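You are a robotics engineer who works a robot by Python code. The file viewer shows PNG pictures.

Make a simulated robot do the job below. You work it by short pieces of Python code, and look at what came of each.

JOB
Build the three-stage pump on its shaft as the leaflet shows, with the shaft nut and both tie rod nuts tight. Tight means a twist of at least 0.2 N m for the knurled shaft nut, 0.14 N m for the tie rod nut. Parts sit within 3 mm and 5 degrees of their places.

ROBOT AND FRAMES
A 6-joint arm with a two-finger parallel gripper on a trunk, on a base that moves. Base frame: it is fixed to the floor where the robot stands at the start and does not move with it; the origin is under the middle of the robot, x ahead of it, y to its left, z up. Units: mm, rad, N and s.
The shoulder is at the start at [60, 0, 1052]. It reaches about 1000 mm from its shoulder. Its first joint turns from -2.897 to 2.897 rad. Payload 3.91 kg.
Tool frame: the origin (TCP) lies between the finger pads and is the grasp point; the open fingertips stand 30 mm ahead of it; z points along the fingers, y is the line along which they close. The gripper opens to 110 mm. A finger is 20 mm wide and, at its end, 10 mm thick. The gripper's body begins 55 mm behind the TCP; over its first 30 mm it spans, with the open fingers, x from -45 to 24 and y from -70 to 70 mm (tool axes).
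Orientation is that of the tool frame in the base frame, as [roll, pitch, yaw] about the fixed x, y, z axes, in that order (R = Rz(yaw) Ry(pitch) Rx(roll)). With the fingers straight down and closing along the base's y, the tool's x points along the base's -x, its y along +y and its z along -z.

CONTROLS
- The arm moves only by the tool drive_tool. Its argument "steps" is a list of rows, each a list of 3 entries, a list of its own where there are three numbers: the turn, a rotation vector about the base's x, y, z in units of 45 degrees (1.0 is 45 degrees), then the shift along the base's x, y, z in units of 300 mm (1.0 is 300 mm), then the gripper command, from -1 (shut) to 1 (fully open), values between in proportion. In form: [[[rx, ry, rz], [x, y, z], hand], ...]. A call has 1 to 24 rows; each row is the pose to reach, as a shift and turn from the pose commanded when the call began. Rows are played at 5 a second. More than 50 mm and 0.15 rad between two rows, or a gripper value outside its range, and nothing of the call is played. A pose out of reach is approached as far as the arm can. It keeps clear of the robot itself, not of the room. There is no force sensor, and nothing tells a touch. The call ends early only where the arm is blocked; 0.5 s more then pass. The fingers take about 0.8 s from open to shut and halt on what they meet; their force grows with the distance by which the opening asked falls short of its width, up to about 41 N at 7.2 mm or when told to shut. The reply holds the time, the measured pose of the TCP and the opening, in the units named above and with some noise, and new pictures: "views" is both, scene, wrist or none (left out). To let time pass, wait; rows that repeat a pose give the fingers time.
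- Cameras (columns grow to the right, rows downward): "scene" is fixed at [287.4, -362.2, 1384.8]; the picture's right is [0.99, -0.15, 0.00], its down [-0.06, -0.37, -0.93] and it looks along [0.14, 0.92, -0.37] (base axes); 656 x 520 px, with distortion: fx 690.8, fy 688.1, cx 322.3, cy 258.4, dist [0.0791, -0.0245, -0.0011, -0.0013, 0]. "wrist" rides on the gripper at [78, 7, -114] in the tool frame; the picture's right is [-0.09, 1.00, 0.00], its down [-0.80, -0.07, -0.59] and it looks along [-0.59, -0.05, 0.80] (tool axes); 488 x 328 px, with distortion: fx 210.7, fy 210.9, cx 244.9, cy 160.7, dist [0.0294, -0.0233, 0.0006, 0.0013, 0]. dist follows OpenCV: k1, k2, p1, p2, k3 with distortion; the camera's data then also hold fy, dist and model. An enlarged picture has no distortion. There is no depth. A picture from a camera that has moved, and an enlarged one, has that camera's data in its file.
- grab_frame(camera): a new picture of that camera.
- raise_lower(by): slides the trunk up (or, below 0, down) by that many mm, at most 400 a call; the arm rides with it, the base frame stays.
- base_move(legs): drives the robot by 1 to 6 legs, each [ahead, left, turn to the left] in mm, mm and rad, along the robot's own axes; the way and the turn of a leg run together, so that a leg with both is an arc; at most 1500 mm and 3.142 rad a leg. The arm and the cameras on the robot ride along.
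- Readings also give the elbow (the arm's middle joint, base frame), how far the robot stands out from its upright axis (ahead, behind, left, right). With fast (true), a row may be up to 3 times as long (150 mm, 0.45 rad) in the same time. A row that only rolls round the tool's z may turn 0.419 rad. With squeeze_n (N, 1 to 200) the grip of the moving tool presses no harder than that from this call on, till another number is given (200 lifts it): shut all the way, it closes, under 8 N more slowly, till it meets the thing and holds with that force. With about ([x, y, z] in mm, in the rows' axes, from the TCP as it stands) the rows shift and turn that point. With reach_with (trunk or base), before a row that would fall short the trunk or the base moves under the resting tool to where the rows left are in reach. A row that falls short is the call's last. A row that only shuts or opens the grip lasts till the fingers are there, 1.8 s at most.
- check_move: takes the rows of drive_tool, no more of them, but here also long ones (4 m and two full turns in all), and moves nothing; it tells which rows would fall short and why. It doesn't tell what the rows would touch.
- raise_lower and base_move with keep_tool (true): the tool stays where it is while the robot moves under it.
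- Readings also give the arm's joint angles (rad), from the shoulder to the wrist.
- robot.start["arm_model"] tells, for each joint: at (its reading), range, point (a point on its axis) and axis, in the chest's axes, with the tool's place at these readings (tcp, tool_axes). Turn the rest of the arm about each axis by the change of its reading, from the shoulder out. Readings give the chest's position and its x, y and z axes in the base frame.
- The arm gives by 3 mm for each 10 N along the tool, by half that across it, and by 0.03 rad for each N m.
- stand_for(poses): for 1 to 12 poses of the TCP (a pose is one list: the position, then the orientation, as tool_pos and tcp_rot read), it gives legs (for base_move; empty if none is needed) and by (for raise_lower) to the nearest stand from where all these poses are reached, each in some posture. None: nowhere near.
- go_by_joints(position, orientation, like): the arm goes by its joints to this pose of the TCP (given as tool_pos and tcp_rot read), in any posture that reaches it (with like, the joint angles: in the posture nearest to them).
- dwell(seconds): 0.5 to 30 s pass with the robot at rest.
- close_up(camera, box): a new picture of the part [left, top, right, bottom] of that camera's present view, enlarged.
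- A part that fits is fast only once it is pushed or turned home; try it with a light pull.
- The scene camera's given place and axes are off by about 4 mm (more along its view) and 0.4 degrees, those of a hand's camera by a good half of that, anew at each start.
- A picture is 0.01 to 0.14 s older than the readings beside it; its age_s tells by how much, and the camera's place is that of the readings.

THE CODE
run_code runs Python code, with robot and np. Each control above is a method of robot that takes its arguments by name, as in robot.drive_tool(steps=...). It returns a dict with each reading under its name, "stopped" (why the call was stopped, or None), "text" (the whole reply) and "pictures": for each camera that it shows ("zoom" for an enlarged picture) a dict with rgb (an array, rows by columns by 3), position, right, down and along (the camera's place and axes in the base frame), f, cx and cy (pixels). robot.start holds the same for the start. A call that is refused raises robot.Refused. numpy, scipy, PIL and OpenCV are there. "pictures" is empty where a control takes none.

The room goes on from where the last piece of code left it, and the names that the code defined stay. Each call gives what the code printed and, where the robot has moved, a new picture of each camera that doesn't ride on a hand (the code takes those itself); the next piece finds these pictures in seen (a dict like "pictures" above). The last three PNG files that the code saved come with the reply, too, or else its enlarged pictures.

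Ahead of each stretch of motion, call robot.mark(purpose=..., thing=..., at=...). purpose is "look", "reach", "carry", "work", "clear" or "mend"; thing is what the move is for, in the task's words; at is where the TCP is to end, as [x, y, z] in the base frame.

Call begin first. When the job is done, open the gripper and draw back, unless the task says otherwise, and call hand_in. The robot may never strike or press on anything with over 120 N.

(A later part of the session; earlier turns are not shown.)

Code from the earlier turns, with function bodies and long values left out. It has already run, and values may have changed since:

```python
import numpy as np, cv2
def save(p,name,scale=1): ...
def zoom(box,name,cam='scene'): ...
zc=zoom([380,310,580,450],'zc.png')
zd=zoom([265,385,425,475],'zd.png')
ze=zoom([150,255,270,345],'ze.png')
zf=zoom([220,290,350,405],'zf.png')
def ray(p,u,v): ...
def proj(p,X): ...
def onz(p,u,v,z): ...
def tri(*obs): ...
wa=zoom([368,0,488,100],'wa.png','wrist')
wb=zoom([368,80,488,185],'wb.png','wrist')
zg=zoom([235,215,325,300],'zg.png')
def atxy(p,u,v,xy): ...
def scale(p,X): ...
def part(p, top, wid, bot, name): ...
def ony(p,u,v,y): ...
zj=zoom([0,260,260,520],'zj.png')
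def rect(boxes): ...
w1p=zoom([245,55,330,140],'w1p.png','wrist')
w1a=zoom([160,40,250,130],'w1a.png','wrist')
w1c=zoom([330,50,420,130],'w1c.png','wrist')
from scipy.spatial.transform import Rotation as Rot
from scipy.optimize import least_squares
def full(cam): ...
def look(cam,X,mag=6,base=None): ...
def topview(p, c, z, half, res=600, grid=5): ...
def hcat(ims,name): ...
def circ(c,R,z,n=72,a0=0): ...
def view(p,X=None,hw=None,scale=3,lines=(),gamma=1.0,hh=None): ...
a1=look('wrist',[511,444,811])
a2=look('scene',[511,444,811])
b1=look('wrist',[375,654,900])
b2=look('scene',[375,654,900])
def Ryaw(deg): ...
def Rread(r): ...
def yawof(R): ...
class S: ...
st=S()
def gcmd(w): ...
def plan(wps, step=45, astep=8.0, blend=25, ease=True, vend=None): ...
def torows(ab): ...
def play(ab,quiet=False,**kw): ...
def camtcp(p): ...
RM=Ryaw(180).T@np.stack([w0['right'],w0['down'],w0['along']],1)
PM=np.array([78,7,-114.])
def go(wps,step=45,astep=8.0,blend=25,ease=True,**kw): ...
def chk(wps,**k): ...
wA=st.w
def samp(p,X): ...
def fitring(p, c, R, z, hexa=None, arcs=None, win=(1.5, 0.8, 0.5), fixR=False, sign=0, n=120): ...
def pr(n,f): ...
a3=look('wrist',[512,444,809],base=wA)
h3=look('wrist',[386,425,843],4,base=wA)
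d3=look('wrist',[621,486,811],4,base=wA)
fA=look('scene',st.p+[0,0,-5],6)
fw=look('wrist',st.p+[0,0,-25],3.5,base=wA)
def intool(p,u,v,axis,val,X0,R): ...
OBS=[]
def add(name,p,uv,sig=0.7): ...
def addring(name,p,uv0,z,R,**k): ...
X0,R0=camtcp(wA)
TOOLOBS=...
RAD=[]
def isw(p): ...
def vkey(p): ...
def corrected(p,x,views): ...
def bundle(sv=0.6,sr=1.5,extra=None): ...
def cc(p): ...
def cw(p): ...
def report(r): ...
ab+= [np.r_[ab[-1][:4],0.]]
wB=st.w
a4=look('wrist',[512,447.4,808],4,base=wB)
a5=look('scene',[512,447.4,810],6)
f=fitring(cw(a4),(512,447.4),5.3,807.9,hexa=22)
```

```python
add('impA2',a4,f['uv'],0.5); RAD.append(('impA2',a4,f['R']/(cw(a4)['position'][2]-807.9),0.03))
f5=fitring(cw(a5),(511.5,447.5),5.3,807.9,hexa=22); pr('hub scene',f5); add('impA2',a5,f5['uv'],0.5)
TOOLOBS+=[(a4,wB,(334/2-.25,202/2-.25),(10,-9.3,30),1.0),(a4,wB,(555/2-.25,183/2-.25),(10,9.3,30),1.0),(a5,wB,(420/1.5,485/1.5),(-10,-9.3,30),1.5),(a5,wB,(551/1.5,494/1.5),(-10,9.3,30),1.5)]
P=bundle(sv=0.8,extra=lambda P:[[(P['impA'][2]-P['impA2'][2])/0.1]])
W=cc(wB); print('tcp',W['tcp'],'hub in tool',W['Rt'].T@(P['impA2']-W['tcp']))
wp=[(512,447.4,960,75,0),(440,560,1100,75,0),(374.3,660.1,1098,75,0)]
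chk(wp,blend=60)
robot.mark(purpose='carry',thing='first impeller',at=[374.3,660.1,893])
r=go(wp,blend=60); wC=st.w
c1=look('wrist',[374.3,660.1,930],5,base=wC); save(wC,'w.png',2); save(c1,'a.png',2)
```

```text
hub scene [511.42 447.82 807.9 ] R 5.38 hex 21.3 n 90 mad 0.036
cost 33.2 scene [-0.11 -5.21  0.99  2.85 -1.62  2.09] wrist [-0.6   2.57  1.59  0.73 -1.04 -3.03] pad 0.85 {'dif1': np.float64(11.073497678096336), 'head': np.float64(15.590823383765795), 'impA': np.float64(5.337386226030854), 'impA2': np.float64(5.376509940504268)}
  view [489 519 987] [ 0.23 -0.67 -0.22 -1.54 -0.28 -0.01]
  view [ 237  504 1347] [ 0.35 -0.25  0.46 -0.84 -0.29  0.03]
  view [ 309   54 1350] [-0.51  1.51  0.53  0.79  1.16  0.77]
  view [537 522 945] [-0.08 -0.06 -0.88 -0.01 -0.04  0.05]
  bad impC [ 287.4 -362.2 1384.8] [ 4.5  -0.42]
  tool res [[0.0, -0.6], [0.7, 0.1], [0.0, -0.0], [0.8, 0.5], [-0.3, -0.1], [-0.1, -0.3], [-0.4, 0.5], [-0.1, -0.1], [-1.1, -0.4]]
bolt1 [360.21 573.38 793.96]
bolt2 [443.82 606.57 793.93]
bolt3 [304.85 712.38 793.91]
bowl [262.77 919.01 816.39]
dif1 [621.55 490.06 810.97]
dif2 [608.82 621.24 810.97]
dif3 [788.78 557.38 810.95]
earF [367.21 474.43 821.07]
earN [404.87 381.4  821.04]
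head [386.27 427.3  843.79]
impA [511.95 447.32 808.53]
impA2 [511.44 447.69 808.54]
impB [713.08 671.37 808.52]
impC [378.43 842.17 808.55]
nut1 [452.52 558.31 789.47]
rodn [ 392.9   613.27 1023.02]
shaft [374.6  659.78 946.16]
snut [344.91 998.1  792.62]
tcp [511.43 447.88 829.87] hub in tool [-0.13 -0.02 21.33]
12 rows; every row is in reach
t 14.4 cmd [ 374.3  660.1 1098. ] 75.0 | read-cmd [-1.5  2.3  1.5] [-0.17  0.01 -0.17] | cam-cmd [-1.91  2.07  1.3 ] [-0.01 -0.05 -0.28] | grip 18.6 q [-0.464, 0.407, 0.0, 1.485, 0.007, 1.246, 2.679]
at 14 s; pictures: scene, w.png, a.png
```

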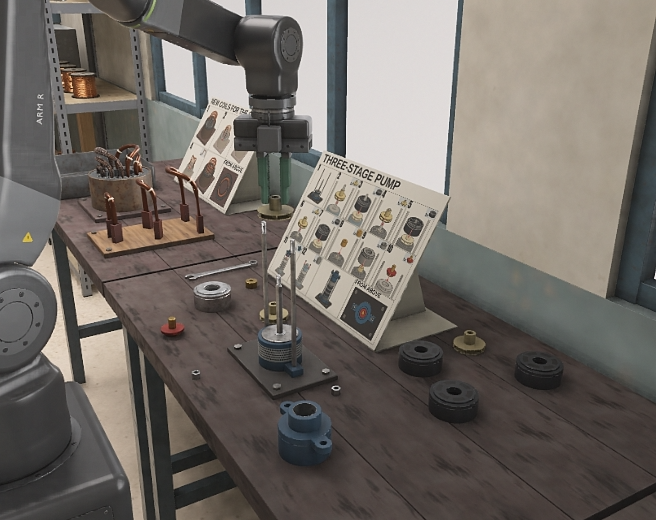

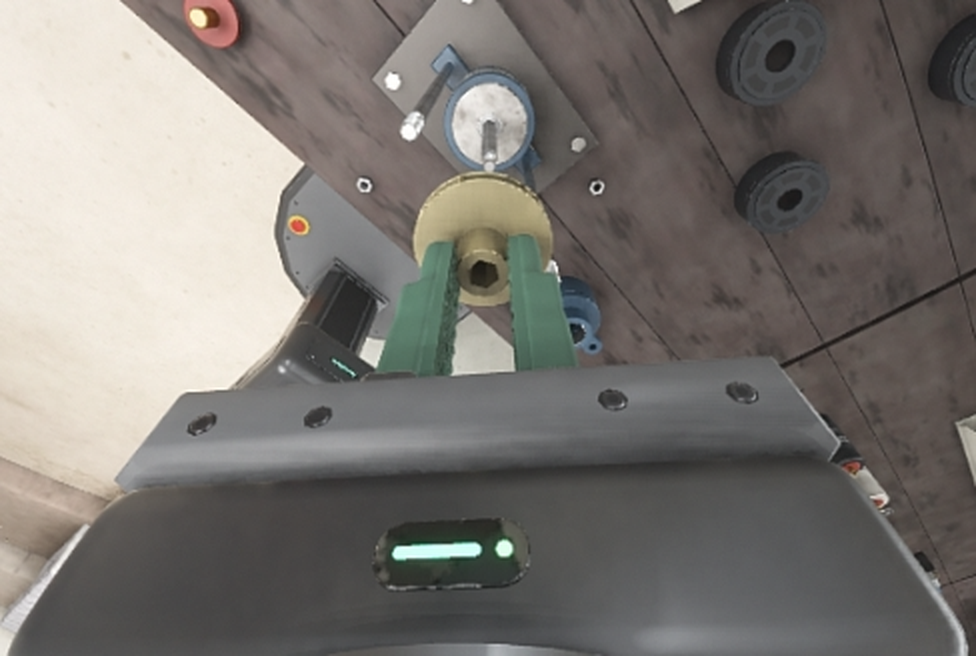

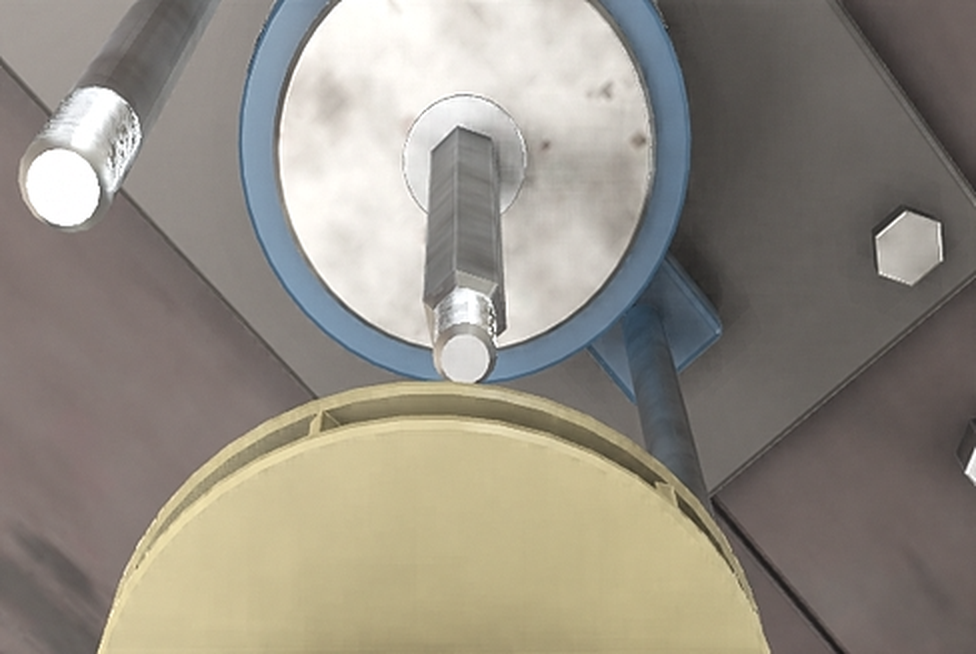

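```python
q=cw(c1)
fs=fitring(q,onz(q,465/2,357/2,946),2.95,946,win=(0.8,0.5)); pr('shaft tip',fs)
fc=fitring(q,onz(q,464/2,158/2,842.5),9.9,842.5,arcs=[(-40,190)]); pr('collar',fc)
fr=fitring(q,onz(q,62/2,187/2,1023),3.0,1023,win=(0.8,0.5)); pr('rodf',fr)
add('shaft',c1,fs['uv'],0.5); add('collar',c1,fc['uv'],0.5); add('rodf',c1,fr['uv'],0.5)
add('bolt2',c1,(909/2,249/2),1.0)
qb=cw(b1); f=fitring(qb,onz(qb,154+295/4,73+150/4,842.5),9.9,842.5,arcs=[(70,330)]); pr('collar b1',f); add('collar',b1,f['uv'],0.5)
qb=cw(b2); f=fitring(qb,onz(qb,261+(1064-700)/5,323+625/5,842.5),9.9,842.5,arcs=[(130,400)]); pr('collar b2',f); add('collar',b2,f['uv'],0.5)
r1=look('scene',[374,660,1030],6); r2=look('scene',[374,660,1075],6)
c2=look('wrist',st.p+[0,0,-21],4,base=wC); c3=look('wrist',[236,640,790],6,base=wC); c4=look('wrist',[452.5,558,790],6,base=wC); c5=look('wrist',[190,805,811],5,base=wC)
save(r1,'a.png',2)
hcat([view(c2,scale=1.5),view(c3,scale=1.5)],'b.png'); hcat([view(c4,scale=1.5),view(c5,scale=1.5)],'c.png')
q=cw(c2); X=q['tcp']+q['Rt']@[0,0,21.3]; f=fitring(q,X,5.35,X[2],hexa=22); pr('hub',f); print('in tool',q['Rt'].T@(f['X']-q['tcp']),'tcp',q['tcp'],yawof(q['Rt']))
```

```text
shaft tip [373.94 660.58 946.  ] R 2.97 hex 0.0 n 120 mad 0.031
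collar [373.75 661.04 842.5 ] R 9.92 hex 0.0 n 77 mad 0.129
rodf [ 355.37  706.71 1023.  ] R 3.02 hex 0.0 n 120 mad 0.024
collar b1 [374.1  660.01 842.5 ] R 9.94 hex 0.0 n 87 mad 0.094
collar b2 [374.59 658.87 842.5 ] R 9.93 hex 0.0 n 90 mad 0.08
hub [ 372.41  662.1  1078.  ] R 5.37 hex 21.9 n 90 mad 0.025
in tool [-0.06  0.02 21.3 ] tcp [ 372.39  662.17 1099.3 ] 74.72164766467671
at 14 s; pictures: a.png, b.png, c.png
```

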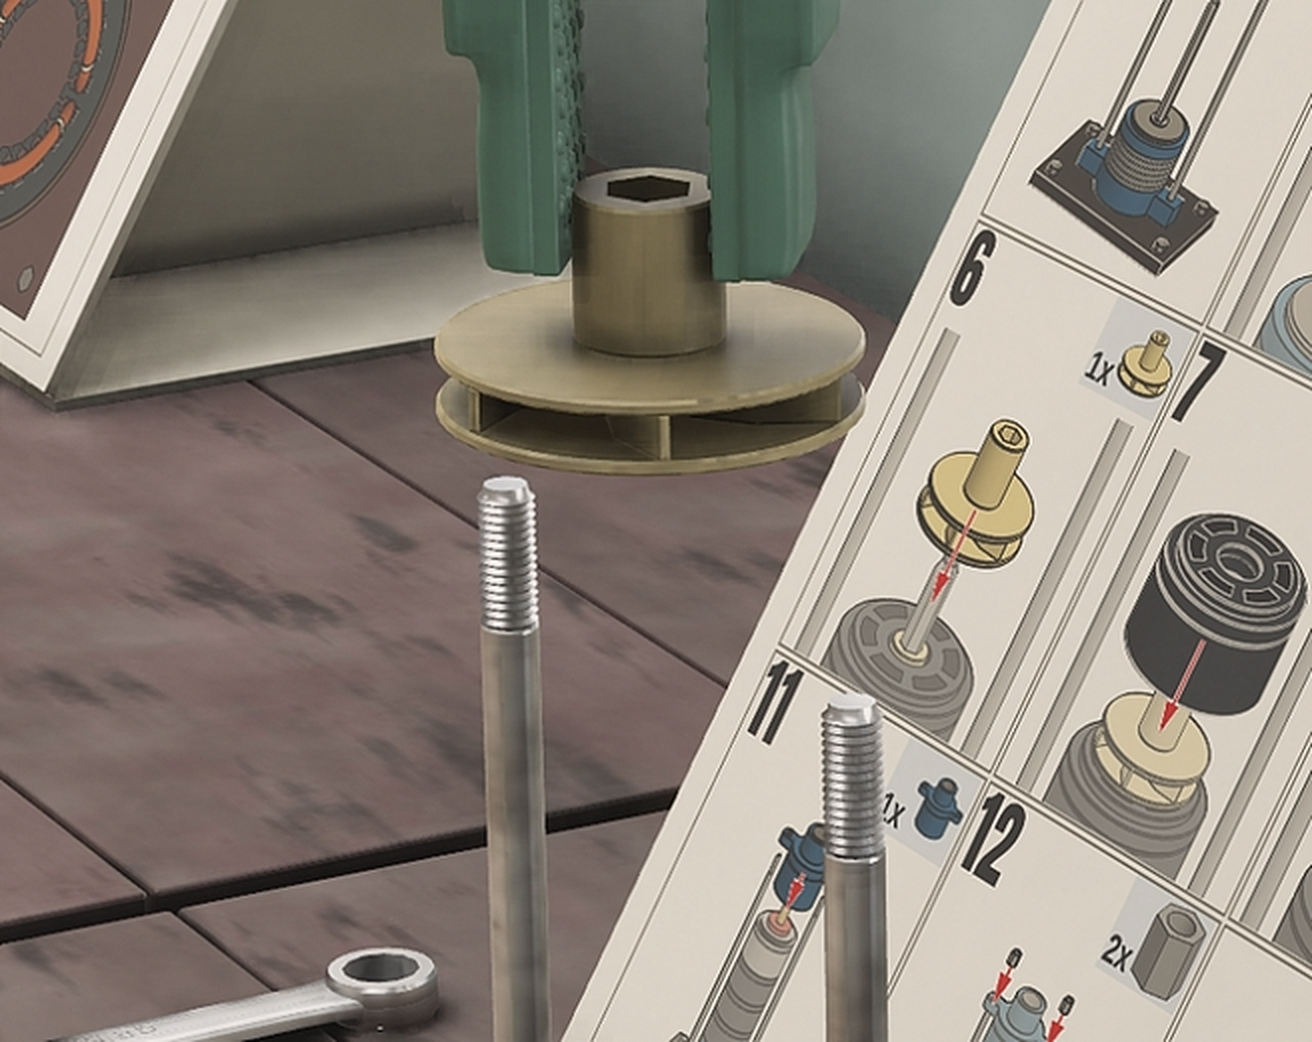

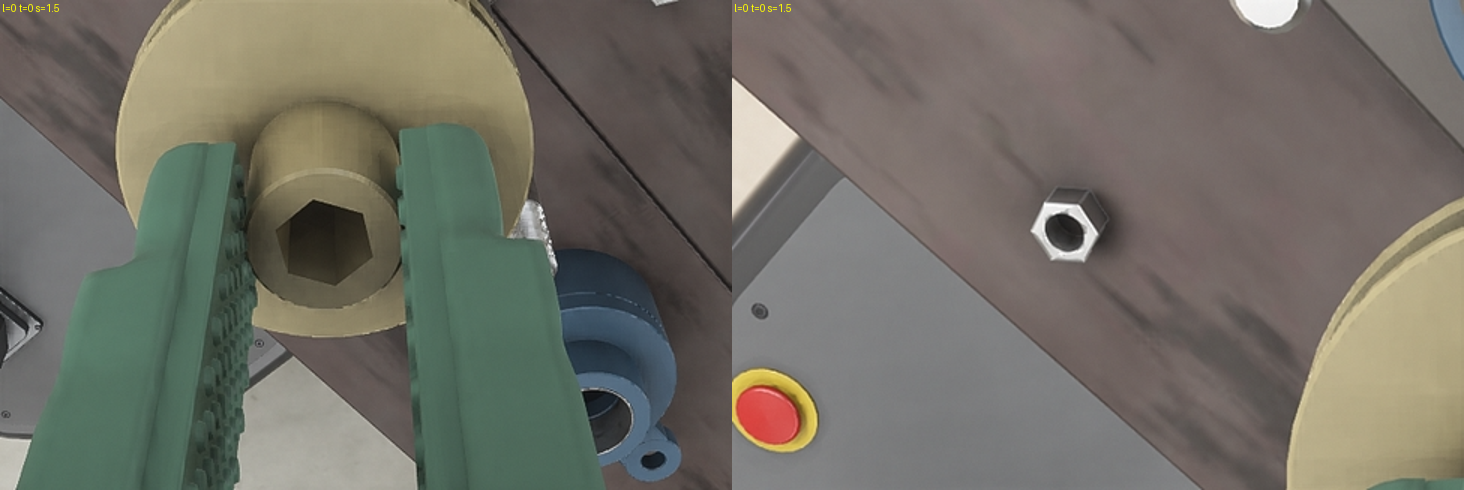

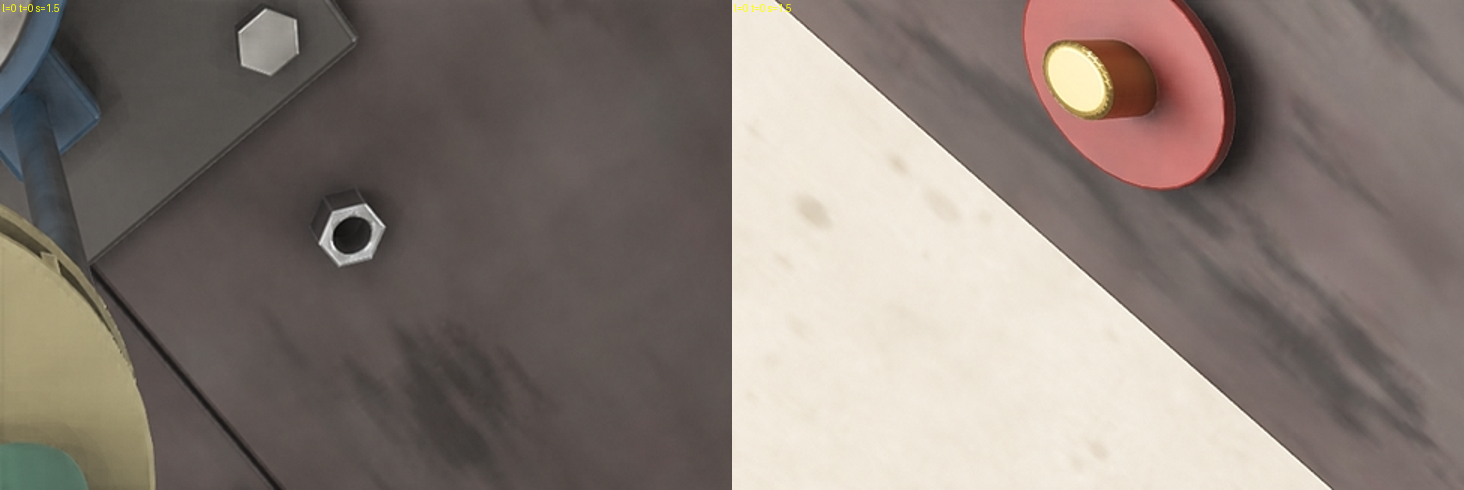

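```python
def px(u,v,s,l=0,t=0): return (l+(u+0.5)/s-0.5,t+(v+0.5)/s-0.5)
add('rodf',r1,px(504,484,2),0.6); add('rodn',r1,px(851,701,2),0.6)
TOOLOBS.append((r1,wC,px(649,188,2),(-0.1,0,21.3),0.7))
add('nut1',c4,px(352,235,1.5),0.7); add('nut2',c3,px(1065-732,232,1.5),0.7); add('nut2',z1 if False else zj,(415,226),1.5)
add('valve',c5,px(1076-732,79,1.5),1.0); add('valve',ze,(119,358),1.0)
OBS[:]=[o for o in OBS if not(o[0]=='impC' and o[1] is zf)]; add('impC',zf,(270,62),2.0)
ex=lambda P:[[(P['impA'][2]-P['impA2'][2])/0.1],(P['shaft'][:2]-P['collar'][:2])/0.1,(P['shaft'][:2]-(P['rodn'][:2]+P['rodf'][:2])/2)/0.1]
P=bundle(sv=0.8,extra=ex)
W=cc(wC); print('tcp',W['tcp'],yawof(W['Rt']),'shaft in tool',W['Rt'].T@(P['shaft']-W['tcp']))
d=P['rodf']-P['rodn']; print(np.linalg.norm(d),np.degrees(np.arctan2(d[1],d[0])))
q=cc(r1)
for n,uv in dict(hubtop=(649,188),disc_top=(650,341),disc_bot=(650,416)).items(): print(n,atxy(q,*px(*uv,2),W['tcp'][:2]))
hcat([topview(cc(c1),P['collar'],P['collar'][2],12,500),topview(cc(c1),P['shaft'],927,12,500),topview(cc(b2),P['collar'],P['collar'][2],12,500)],'a.png')
```

```text
cost 33.7 scene [ 0.09 -5.97  1.04  3.36 -1.46  2.48] wrist [-0.42  2.41  1.53 -0.19 -1.94 -3.04] pad 0.87 {'dif1': np.float64(11.074100837600673), 'head': np.float64(15.597259161185935), 'impA': np.float64(5.33923927260279), 'impA2': np.float64(5.3782489719127184)}
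  view [489 519 987] [ 0.2  -0.37 -0.27 -1.5  -0.05  0.16]
  view [ 237  504 1347] [ 0.16 -0.3   0.66 -0.99  0.19  0.34]
  view [ 309   54 1350] [-0.63  1.35  0.45  0.47  1.82  0.92]
  view [537 522 945] [-0.1   0.19 -0.92  0.01 -0.03  0.05]
  view [ 399  735 1212] [ 0.33 -0.38 -0.01 -1.48 -0.29 -0.57]
  tool res [[0.2, -0.5], [0.8, 0.1], [-0.1, -0.1], [0.7, 0.5], [-0.4, -0.1], [0.1, -0.3], [-0.2, 0.5], [-0.0, -0.1], [-1.0, -0.4], [-0.7, -0.1]]
bolt1 [360.03 573.77 793.95]
bolt2 [443.77 607.08 793.91]
bolt3 [304.57 712.94 793.91]
bowl [262.38 919.67 816.59]
collar [374.39 659.99 842.26]
dif1 [621.6  490.39 810.98]
dif2 [608.82 621.75 810.98]
dif3 [788.92 557.83 810.95]
earF [367.07 474.75 821.  ]
earN [404.78 381.64 820.96]
head [386.16 427.6  843.7 ]
impA [511.92 447.61 808.49]
impA2 [511.4  447.95 808.51]
impB [713.19 672.04 808.49]
impC [378.66 843.1  808.5 ]
nut1 [452.53 558.95 789.22]
nut2 [233.57 642.04 789.21]
rodf [ 355.89  706.33 1023.53]
rodn [ 392.81  613.58 1023.49]
shaft [374.38 659.98 946.42]
snut [344.56 998.95 792.8 ]
valve [188.86 805.07 811.31]
tcp [ 372.72  661.79 1099.29] 74.68873883547005 shaft in tool [ -1.09   1.85 152.86]
99.83089657657055 111.70598478623785
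hubtop [ 372.85  661.78 1077.95]
disc_top [ 372.48  661.81 1057.25]
disc_bot [ 372.23  661.83 1046.99]
at 14 s; pictures: a.png
```

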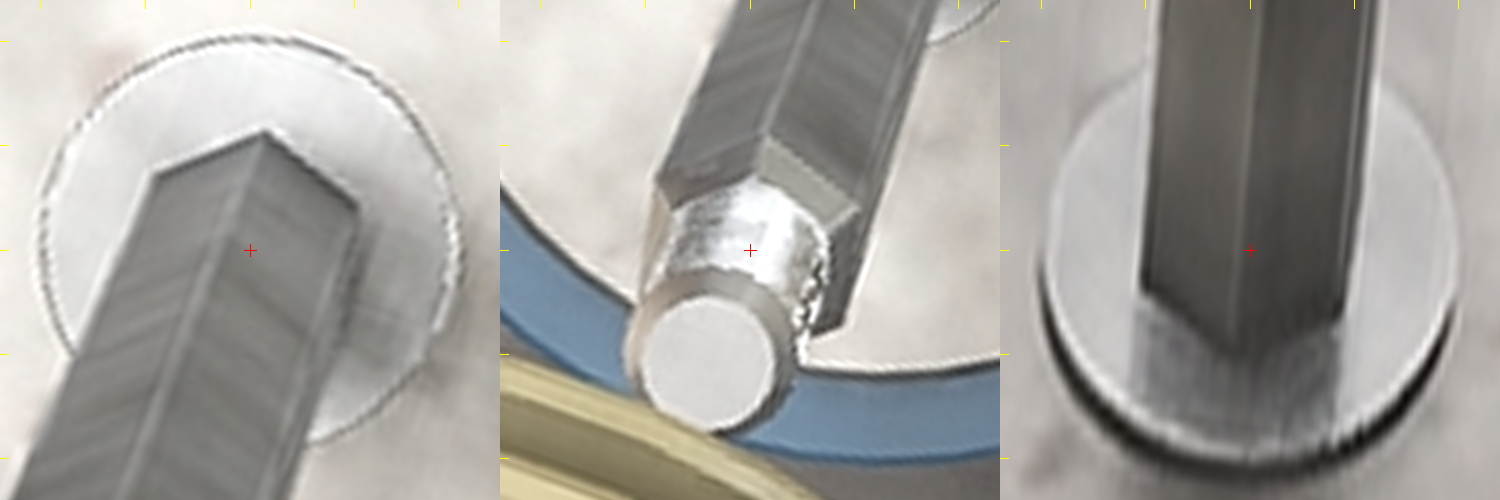

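```python
SH=np.array([374.4,660.0]); ZS=946.4; RN=P['rodn'].copy(); RF=P['rodf'].copy()
def off():
    q=cw(st.w); return q['tcp']-st.p, (yawof(q['Rt'])-st.yaw+180)%360-180
def aim(x,y,z,yaw,g):
    o,dy=off(); return (x-o[0],y-o[1],z-o[2],yaw-dy,g)
r=go([aim(SH[0],SH[1],1002,74.8,0)],step=40)
def pumpcheck(z=842.0,R=30.9,arcs=None,mag=4):
    q=cw(look('wrist',[SH[0],SH[1],z],mag,base=st.w)); y=yawof(q['Rt'])
    f=fitring(q,SH,R,z,arcs=arcs or [(y-100,y+100)]); pr('ring',f); print('   minus shaft',f['X'][:2]-SH); return q
q=pumpcheck()
s=cw(look('scene',[SH[0],SH[1],955],6))
ax=np.array([[SH[0],SH[1],z] for z in (900,1000)])
view(s,scale=1.6,lines=[ax,circ(SH,28,cw(st.w)['tcp'][2]-51.3),circ(SH,10,cw(st.w)['tcp'][2]-21.3)]).save('a.png')
view(q,scale=2,lines=[circ(SH,30.9,842)]).save('b.png')
```

```text
t 15.8 cmd [ 376.31  657.93 1000.7 ] 75.1 | read-cmd [-1.31  1.17  2.1 ] [-0.17  0.01 -0.25] | cam-cmd [-1.19  0.04  0.35] [-0.23 -0.1  -0.19] | grip 18.6 q [-0.457, 0.536, 0.0, 1.614, 0.009, 0.99, 2.669]
ring [374.46 659.69 842.  ] R 30.12 hex 0.0 n 67 mad 0.058
   minus shaft [ 0.06 -0.31]
at 16 s; pictures: scene, a.png, b.png
```

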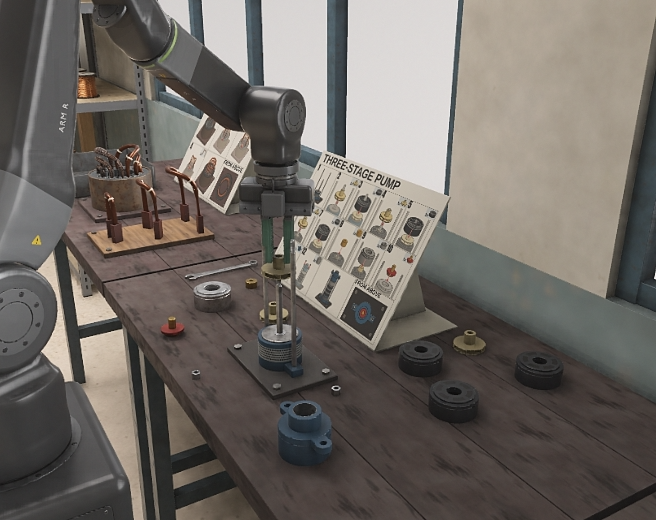

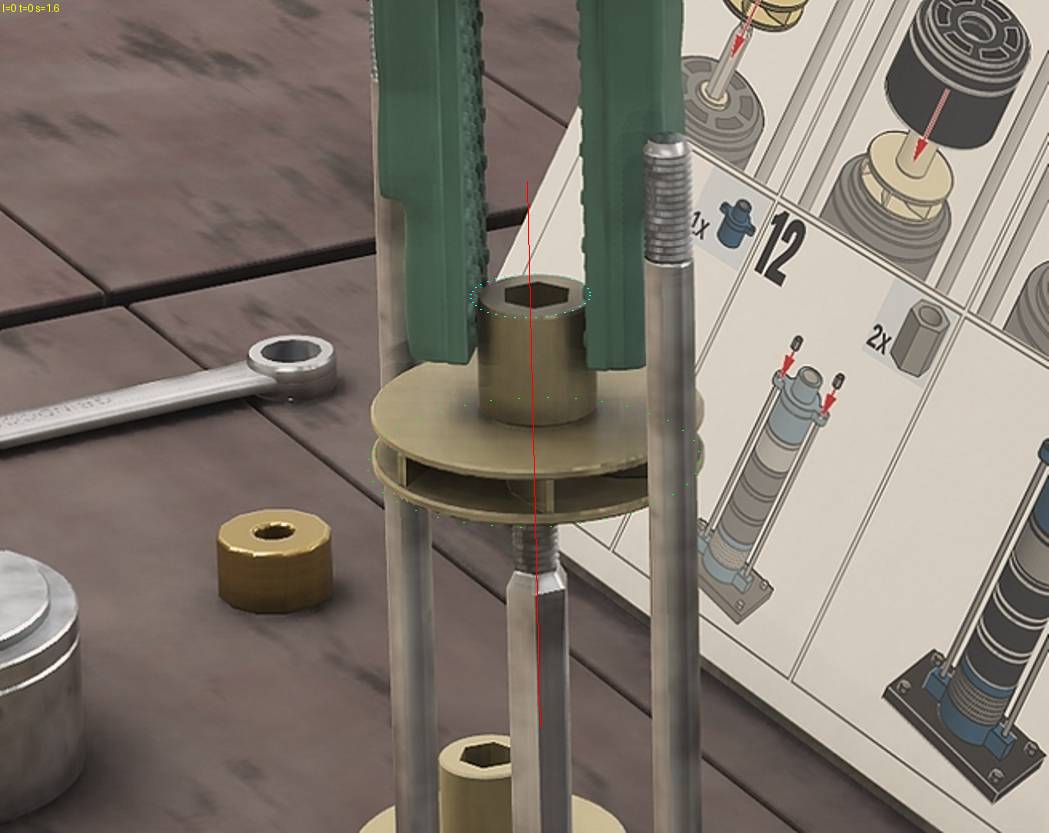

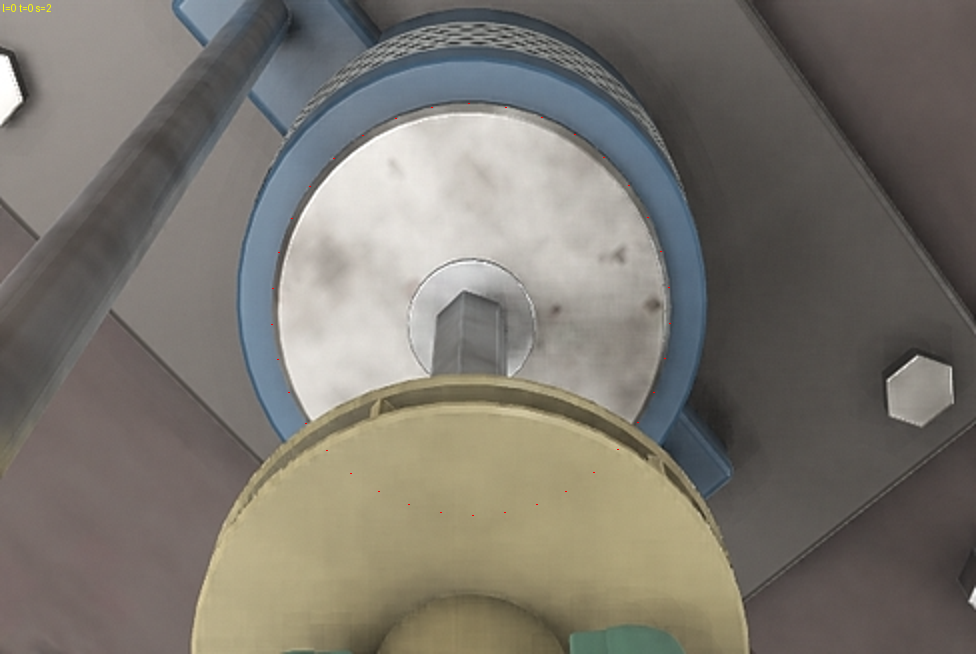

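```python
def hubcheck(zt=21.3,R=5.35,hexa=22,mag=4,**k):
    q=cw(look('wrist',st.p+[0,0,-zt],mag,base=st.w)); X=q['tcp']+q['Rt']@[0,0,zt]
    f=fitring(q,X,R,X[2],hexa=hexa,**k); pr('held',f); print('   in tool',q['Rt'].T@(f['X']-q['tcp']),'tcp',q['tcp'],round(yawof(q['Rt']),2)); return q
a=aim(SH[0],SH[1],1000,74.8,0); b=aim(SH[0],SH[1],968,74.8,0)
ab=[np.array(a)]+[np.r_[a[:2],z,a[3:]] for z in np.linspace(a[2],b[2],7)[1:]]
r=play(ab)
q=hubcheck(); save(q,'b.png',2)
s=cw(look('scene',[SH[0],SH[1],935],6)); view(s,scale=1.4).save('a.png')
```

```text
t 17.6 cmd [375.59 659.96 967.65] 75.0 | read-cmd [-0.89  1.24 -0.05] [-0.29  0.04 -0.16] | cam-cmd [ 0.1  -0.63  0.96] [-0.21 -0.11 -0.14] | grip 18.6 q [-0.463, 0.595, 0.0, 1.641, 0.007, 0.904, 2.674]
held [375.66 659.18 947.31] R 5.39 hex 22.1 n 84 mad 0.025
   in tool [-0.08 -0.05 21.3 ] tcp [375.69 659.32 968.61] 74.85
at 18 s; pictures: scene, b.png, a.png
```

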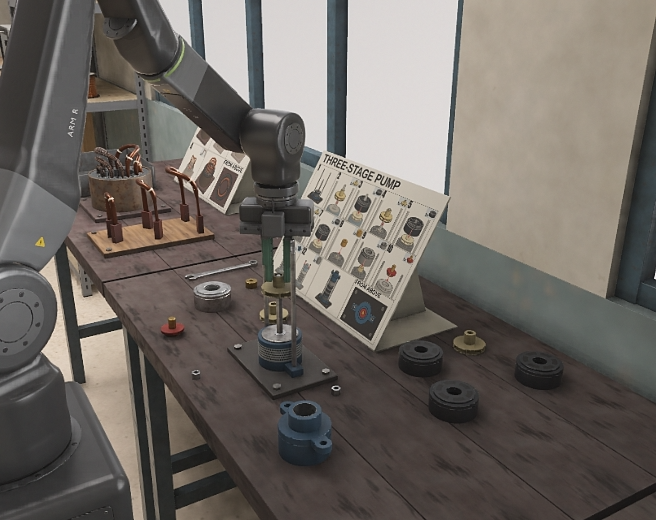

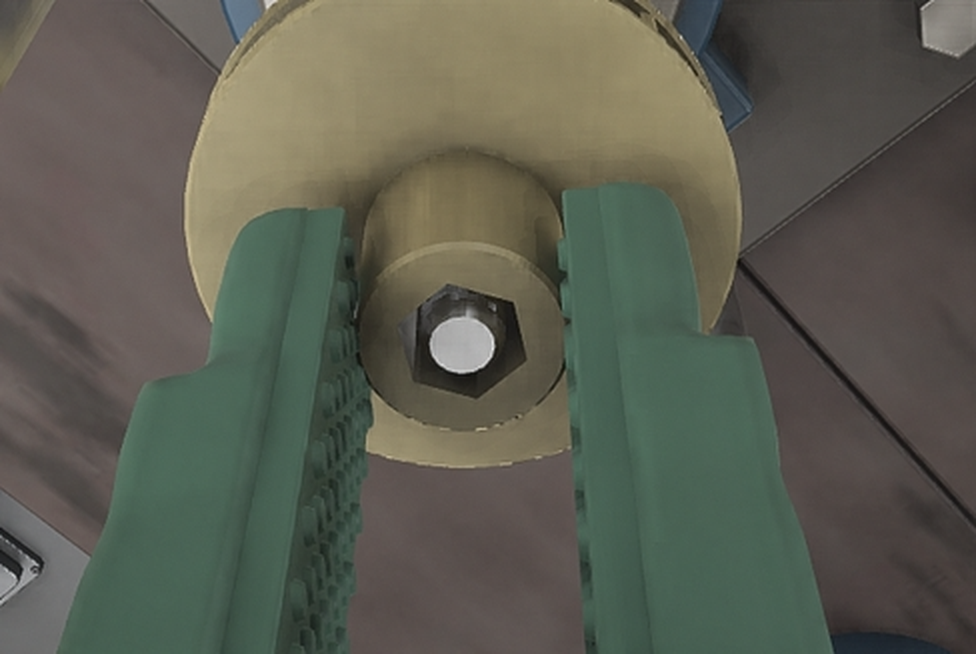

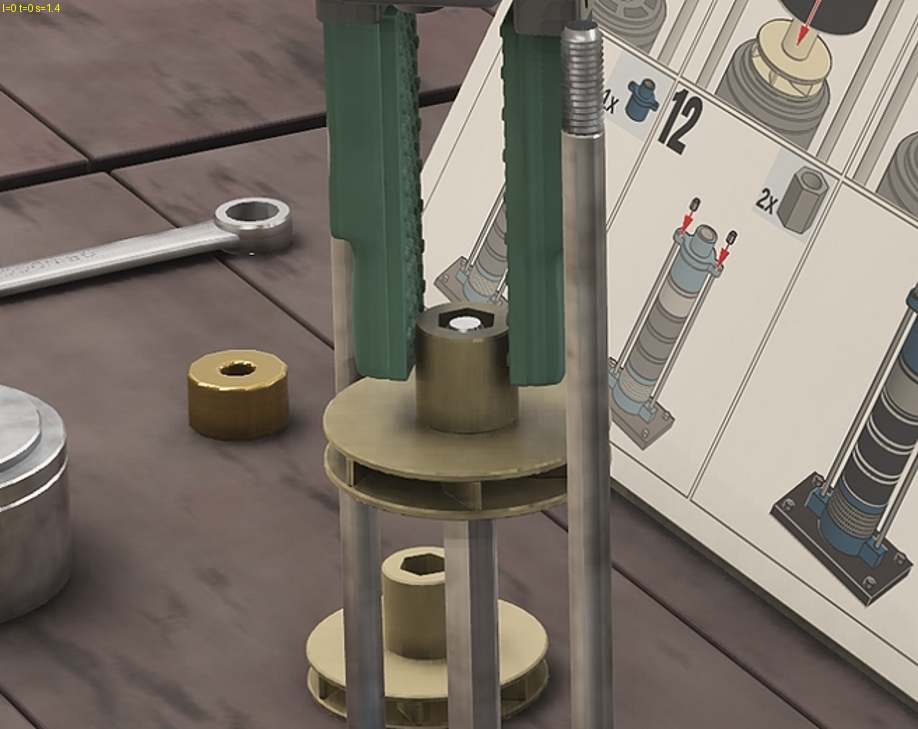

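```python
r=go([(st.p[0],st.p[1],st.p[2]-73.7,st.yaw,0)],step=18)
q=hubcheck(); save(st.w,'b.png',2)
s=cw(look('scene',[SH[0],SH[1],900],4)); 
view(s,scale=1.6,lines=[circ(SH,28,842.3),circ(SH,10,872.3)]).save('a.png')
```

```text
t 19.1 cmd [375.59 659.96 893.95] 75.0 | read-cmd [-2.59  0.34  0.35] [-0.29  0.04 -0.16] | cam-cmd [-1.95  0.65  1.48] [-0.28 -0.07 -0.18] | grip 18.6 q [-0.464, 0.735, 0.0, 1.684, 0.009, 0.721, 2.672]
held [373.38 660.33 874.13] R 5.57 hex 14.7 n 90 mad 0.118
   in tool [-0.24 -0.23 21.3 ] tcp [373.64 660.61 895.43] 74.8
at 19 s; pictures: scene, b.png, a.png
```

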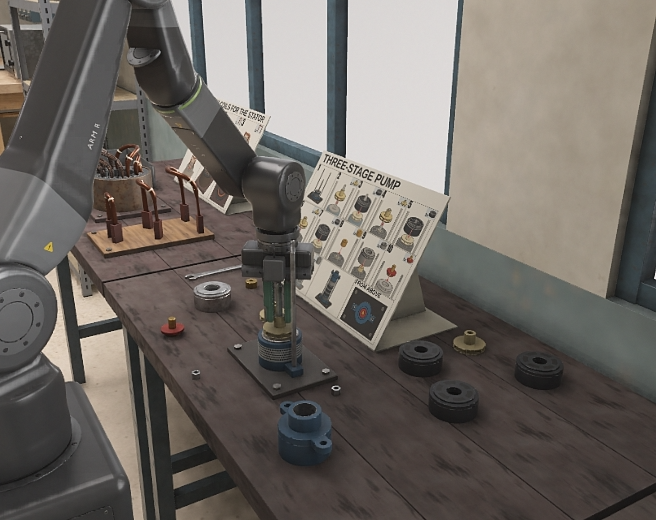

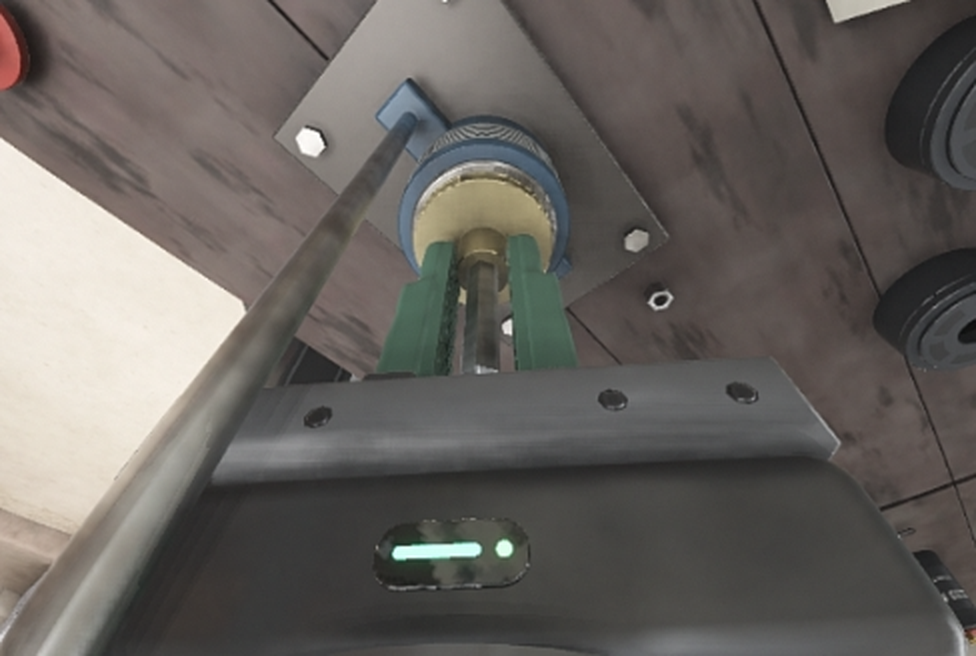

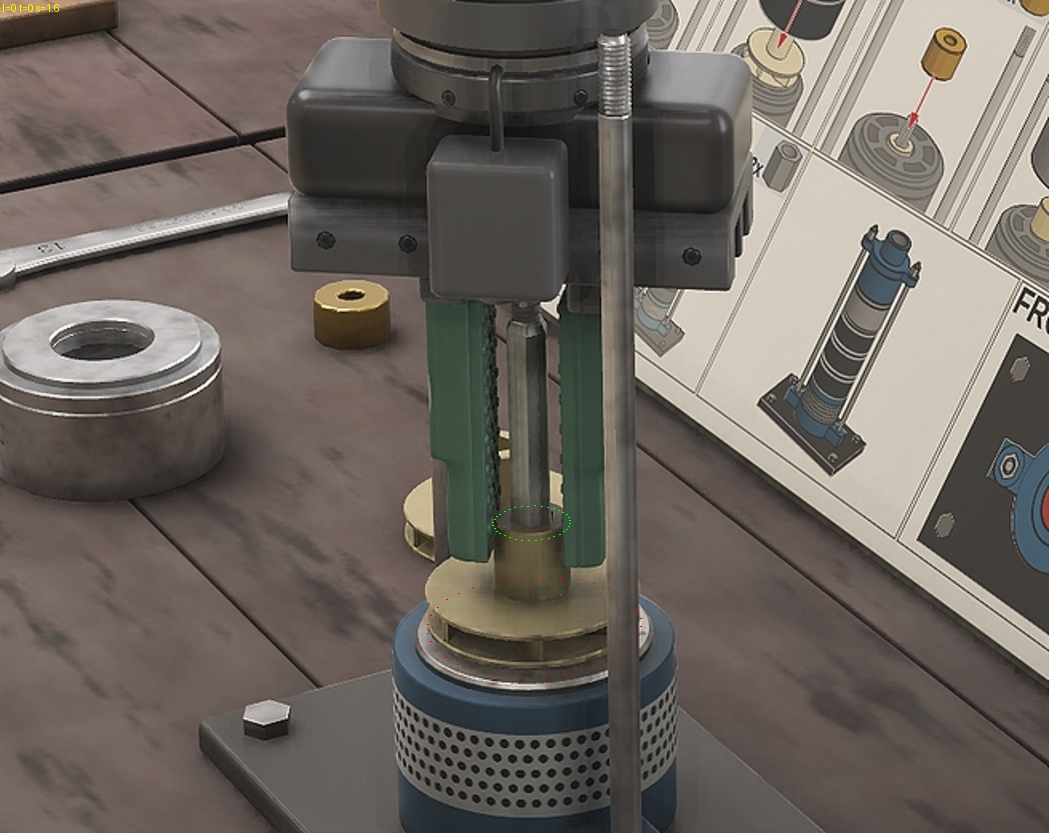

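```python
D1=P['dif1'][:2]
s=cw(look('scene',[D1[0],D1[1],797],6))
i1=view(s,[D1[0],D1[1],797],170,4,gamma=0.6,hh=135,lines=[circ(D1,37,778.5,144),circ(D1,37,807,144),circ(D1,30.3,811,144)]); i1.save('a.png')
s2=cw(look('scene',[SH[0],SH[1],845],6))
view(s2,[SH[0],SH[1],848],160,4,hh=135,lines=[circ(SH,37,838,144),circ(SH,30.2,841.5,144),circ(SH,28,845,144)]).save('b.png')
```

```text
at 19 s; pictures: a.png, b.png
```

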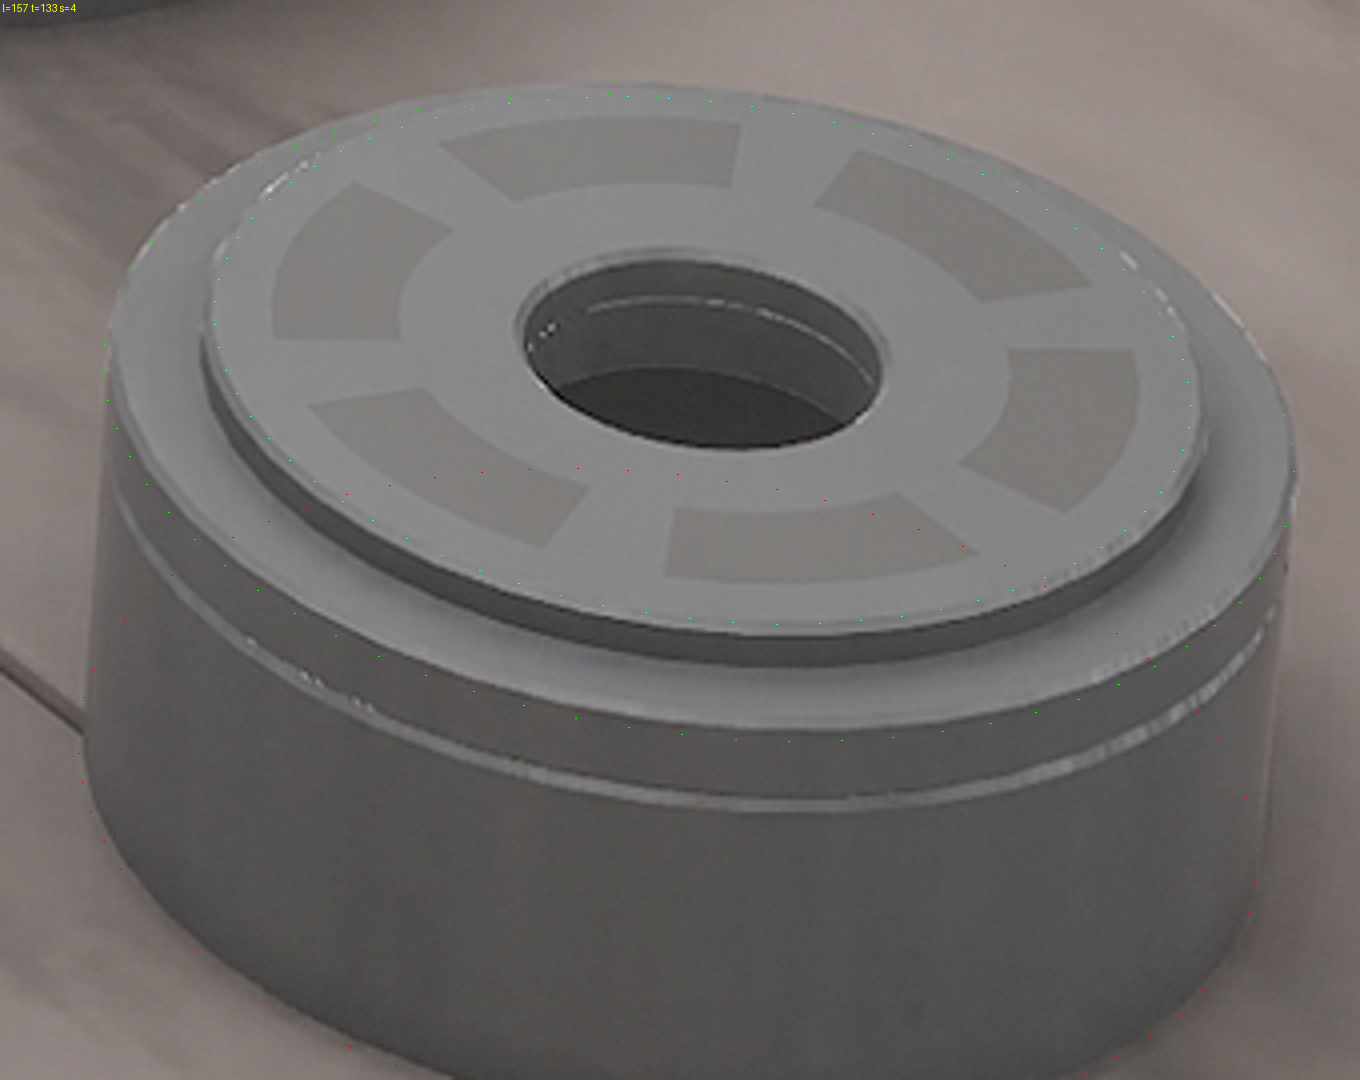

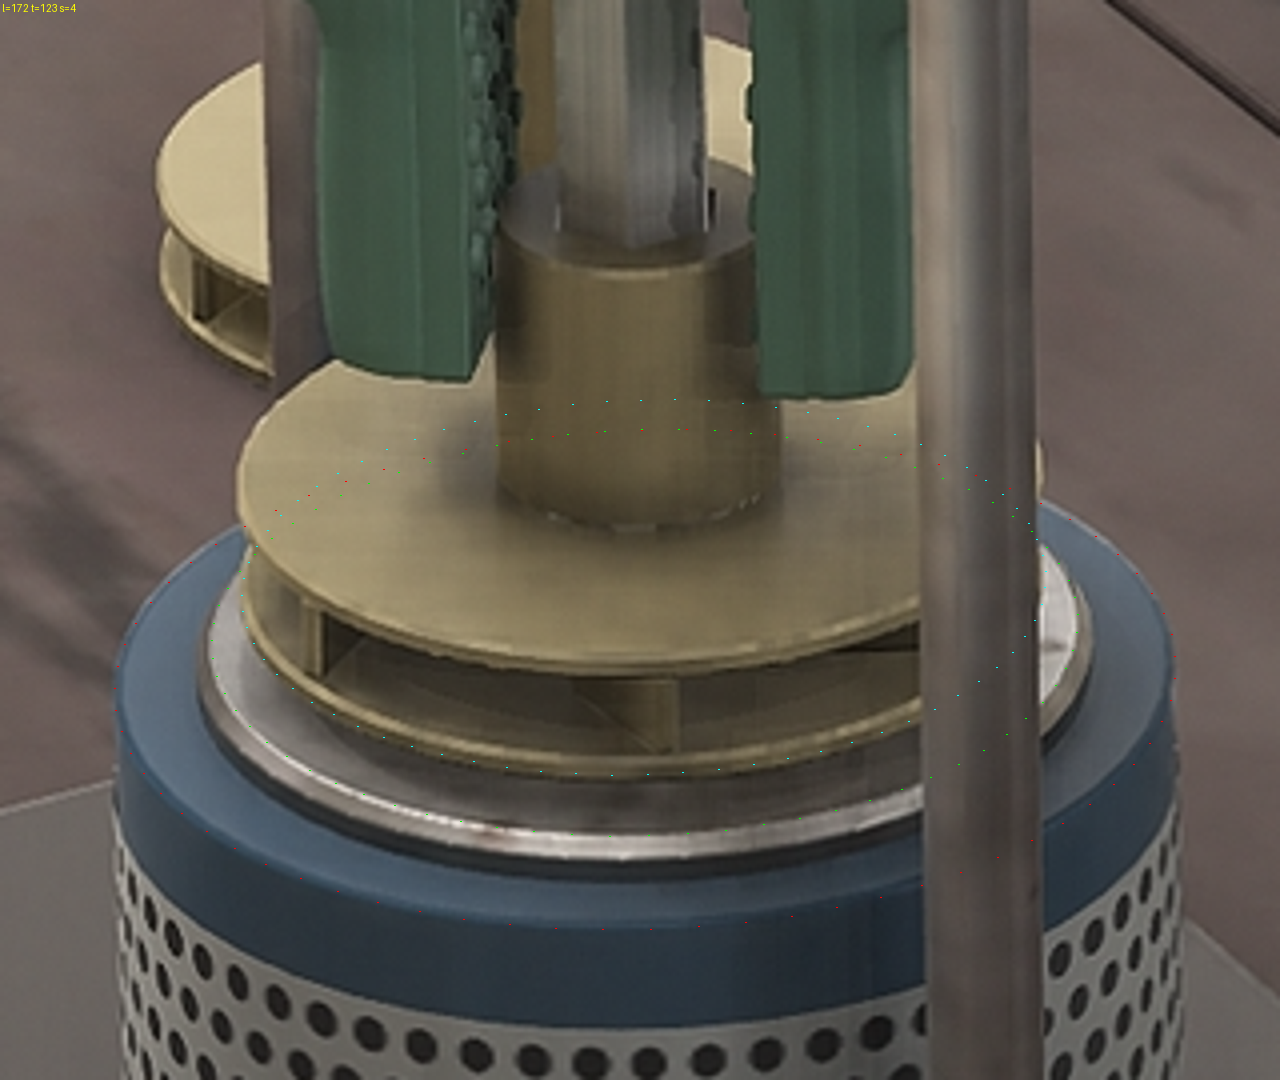

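```python
def meanoff():
    o=np.array([l[4]-l[0] for l in st.log[1:]]); return o.mean(0)
print('mean offset',meanoff())
OFF=np.array([-1.1,0.3,1.0]); DY=-0.2
def A(x,y,z,yaw,g): return (x-OFF[0],y-OFF[1],z-OFF[2],yaw-DY,g)
robot.mark(purpose='clear',thing='first impeller',at=[374.4,660,1070])
ab=[np.r_[st.p,st.yaw,34.]]; play(ab,quiet=True)
wp=[(st.p[0],st.p[1],1085,st.yaw,40),A(560,540,1040,82,90),A(D1[0],D1[1],868,90,98)]
ab=plan(wp,blend=[28,70]); 
k=next(i for i,a in enumerate(ab) if a[2]>1050); 
for a in ab: print(a)
robot.mark(purpose='reach',thing='first diffuser',at=[float(D1[0]),float(D1[1]),830])
r=play(ab)
q=cw(look('wrist',[D1[0],D1[1],811],3,base=st.w)); f=fitring(q,D1,11.1,811); pr('dif',f); print('in tool',q['Rt'].T@(f['X']-q['tcp']))
f2=fitring(q,f['X'],27,811); pr('dif outer marks',f2)
save(q,'b.png',2)
s2=cw(look('scene',[SH[0],SH[1],855],6))
view(s2,[SH[0],SH[1],855],160,3,hh=150,lines=[circ(SH,28,842.3,144),circ(SH,9.7,870.8,72)]).save('a.png')
```

```text
mean offset [-1.09  0.53  1.17]
[375.59 659.96 911.61  74.99  34.55]
[375.59 659.96 946.95  74.99  35.66]
[375.59 659.96 991.12  74.99  37.05]
[ 375.59  659.96 1035.29   74.99   38.44]
[ 382.07  655.76 1077.16   75.24   41.55]
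[ 418.14  632.38 1074.45   76.64   51.47]
[ 454.43  608.85 1065.45   78.05   61.25]
[ 490.71  585.33 1056.45   79.46   71.03]
[ 526.37  562.05 1045.01   80.94   80.5 ]
[ 557.18  541.11 1021.69   82.7    87.94]
[579.13 525.09 987.13  84.6   92.26]
[593.95 513.24 947.26  86.47  94.27]
[608.32 501.67 907.13  88.33  96.13]
[617.91 493.95 880.38  89.58  97.38]
[622.7  490.09 867.    90.2   98.  ]
t 23.6 cmd [622.7  490.09 867.  ] 90.2 | read-cmd [-1.    0.61  1.5 ] [-0.11  0.03 -0.19] | cam-cmd [0.09 0.15 1.24] [-0.12 -0.07 -0.09] | grip 100.8 q [0.066, 1.018, 0.0, 1.168, 0.007, 0.958, 1.878]
dif [622.45 490.64 811.  ] R 11.23 hex 0.0 n 120 mad 0.057
in tool [ 0.52 -0.41 57.25]
dif outer marks [622.37 490.17 811.  ] R 27.1 hex 0.0 n 120 mad 0.051
at 24 s; pictures: scene, b.png, a.png
```

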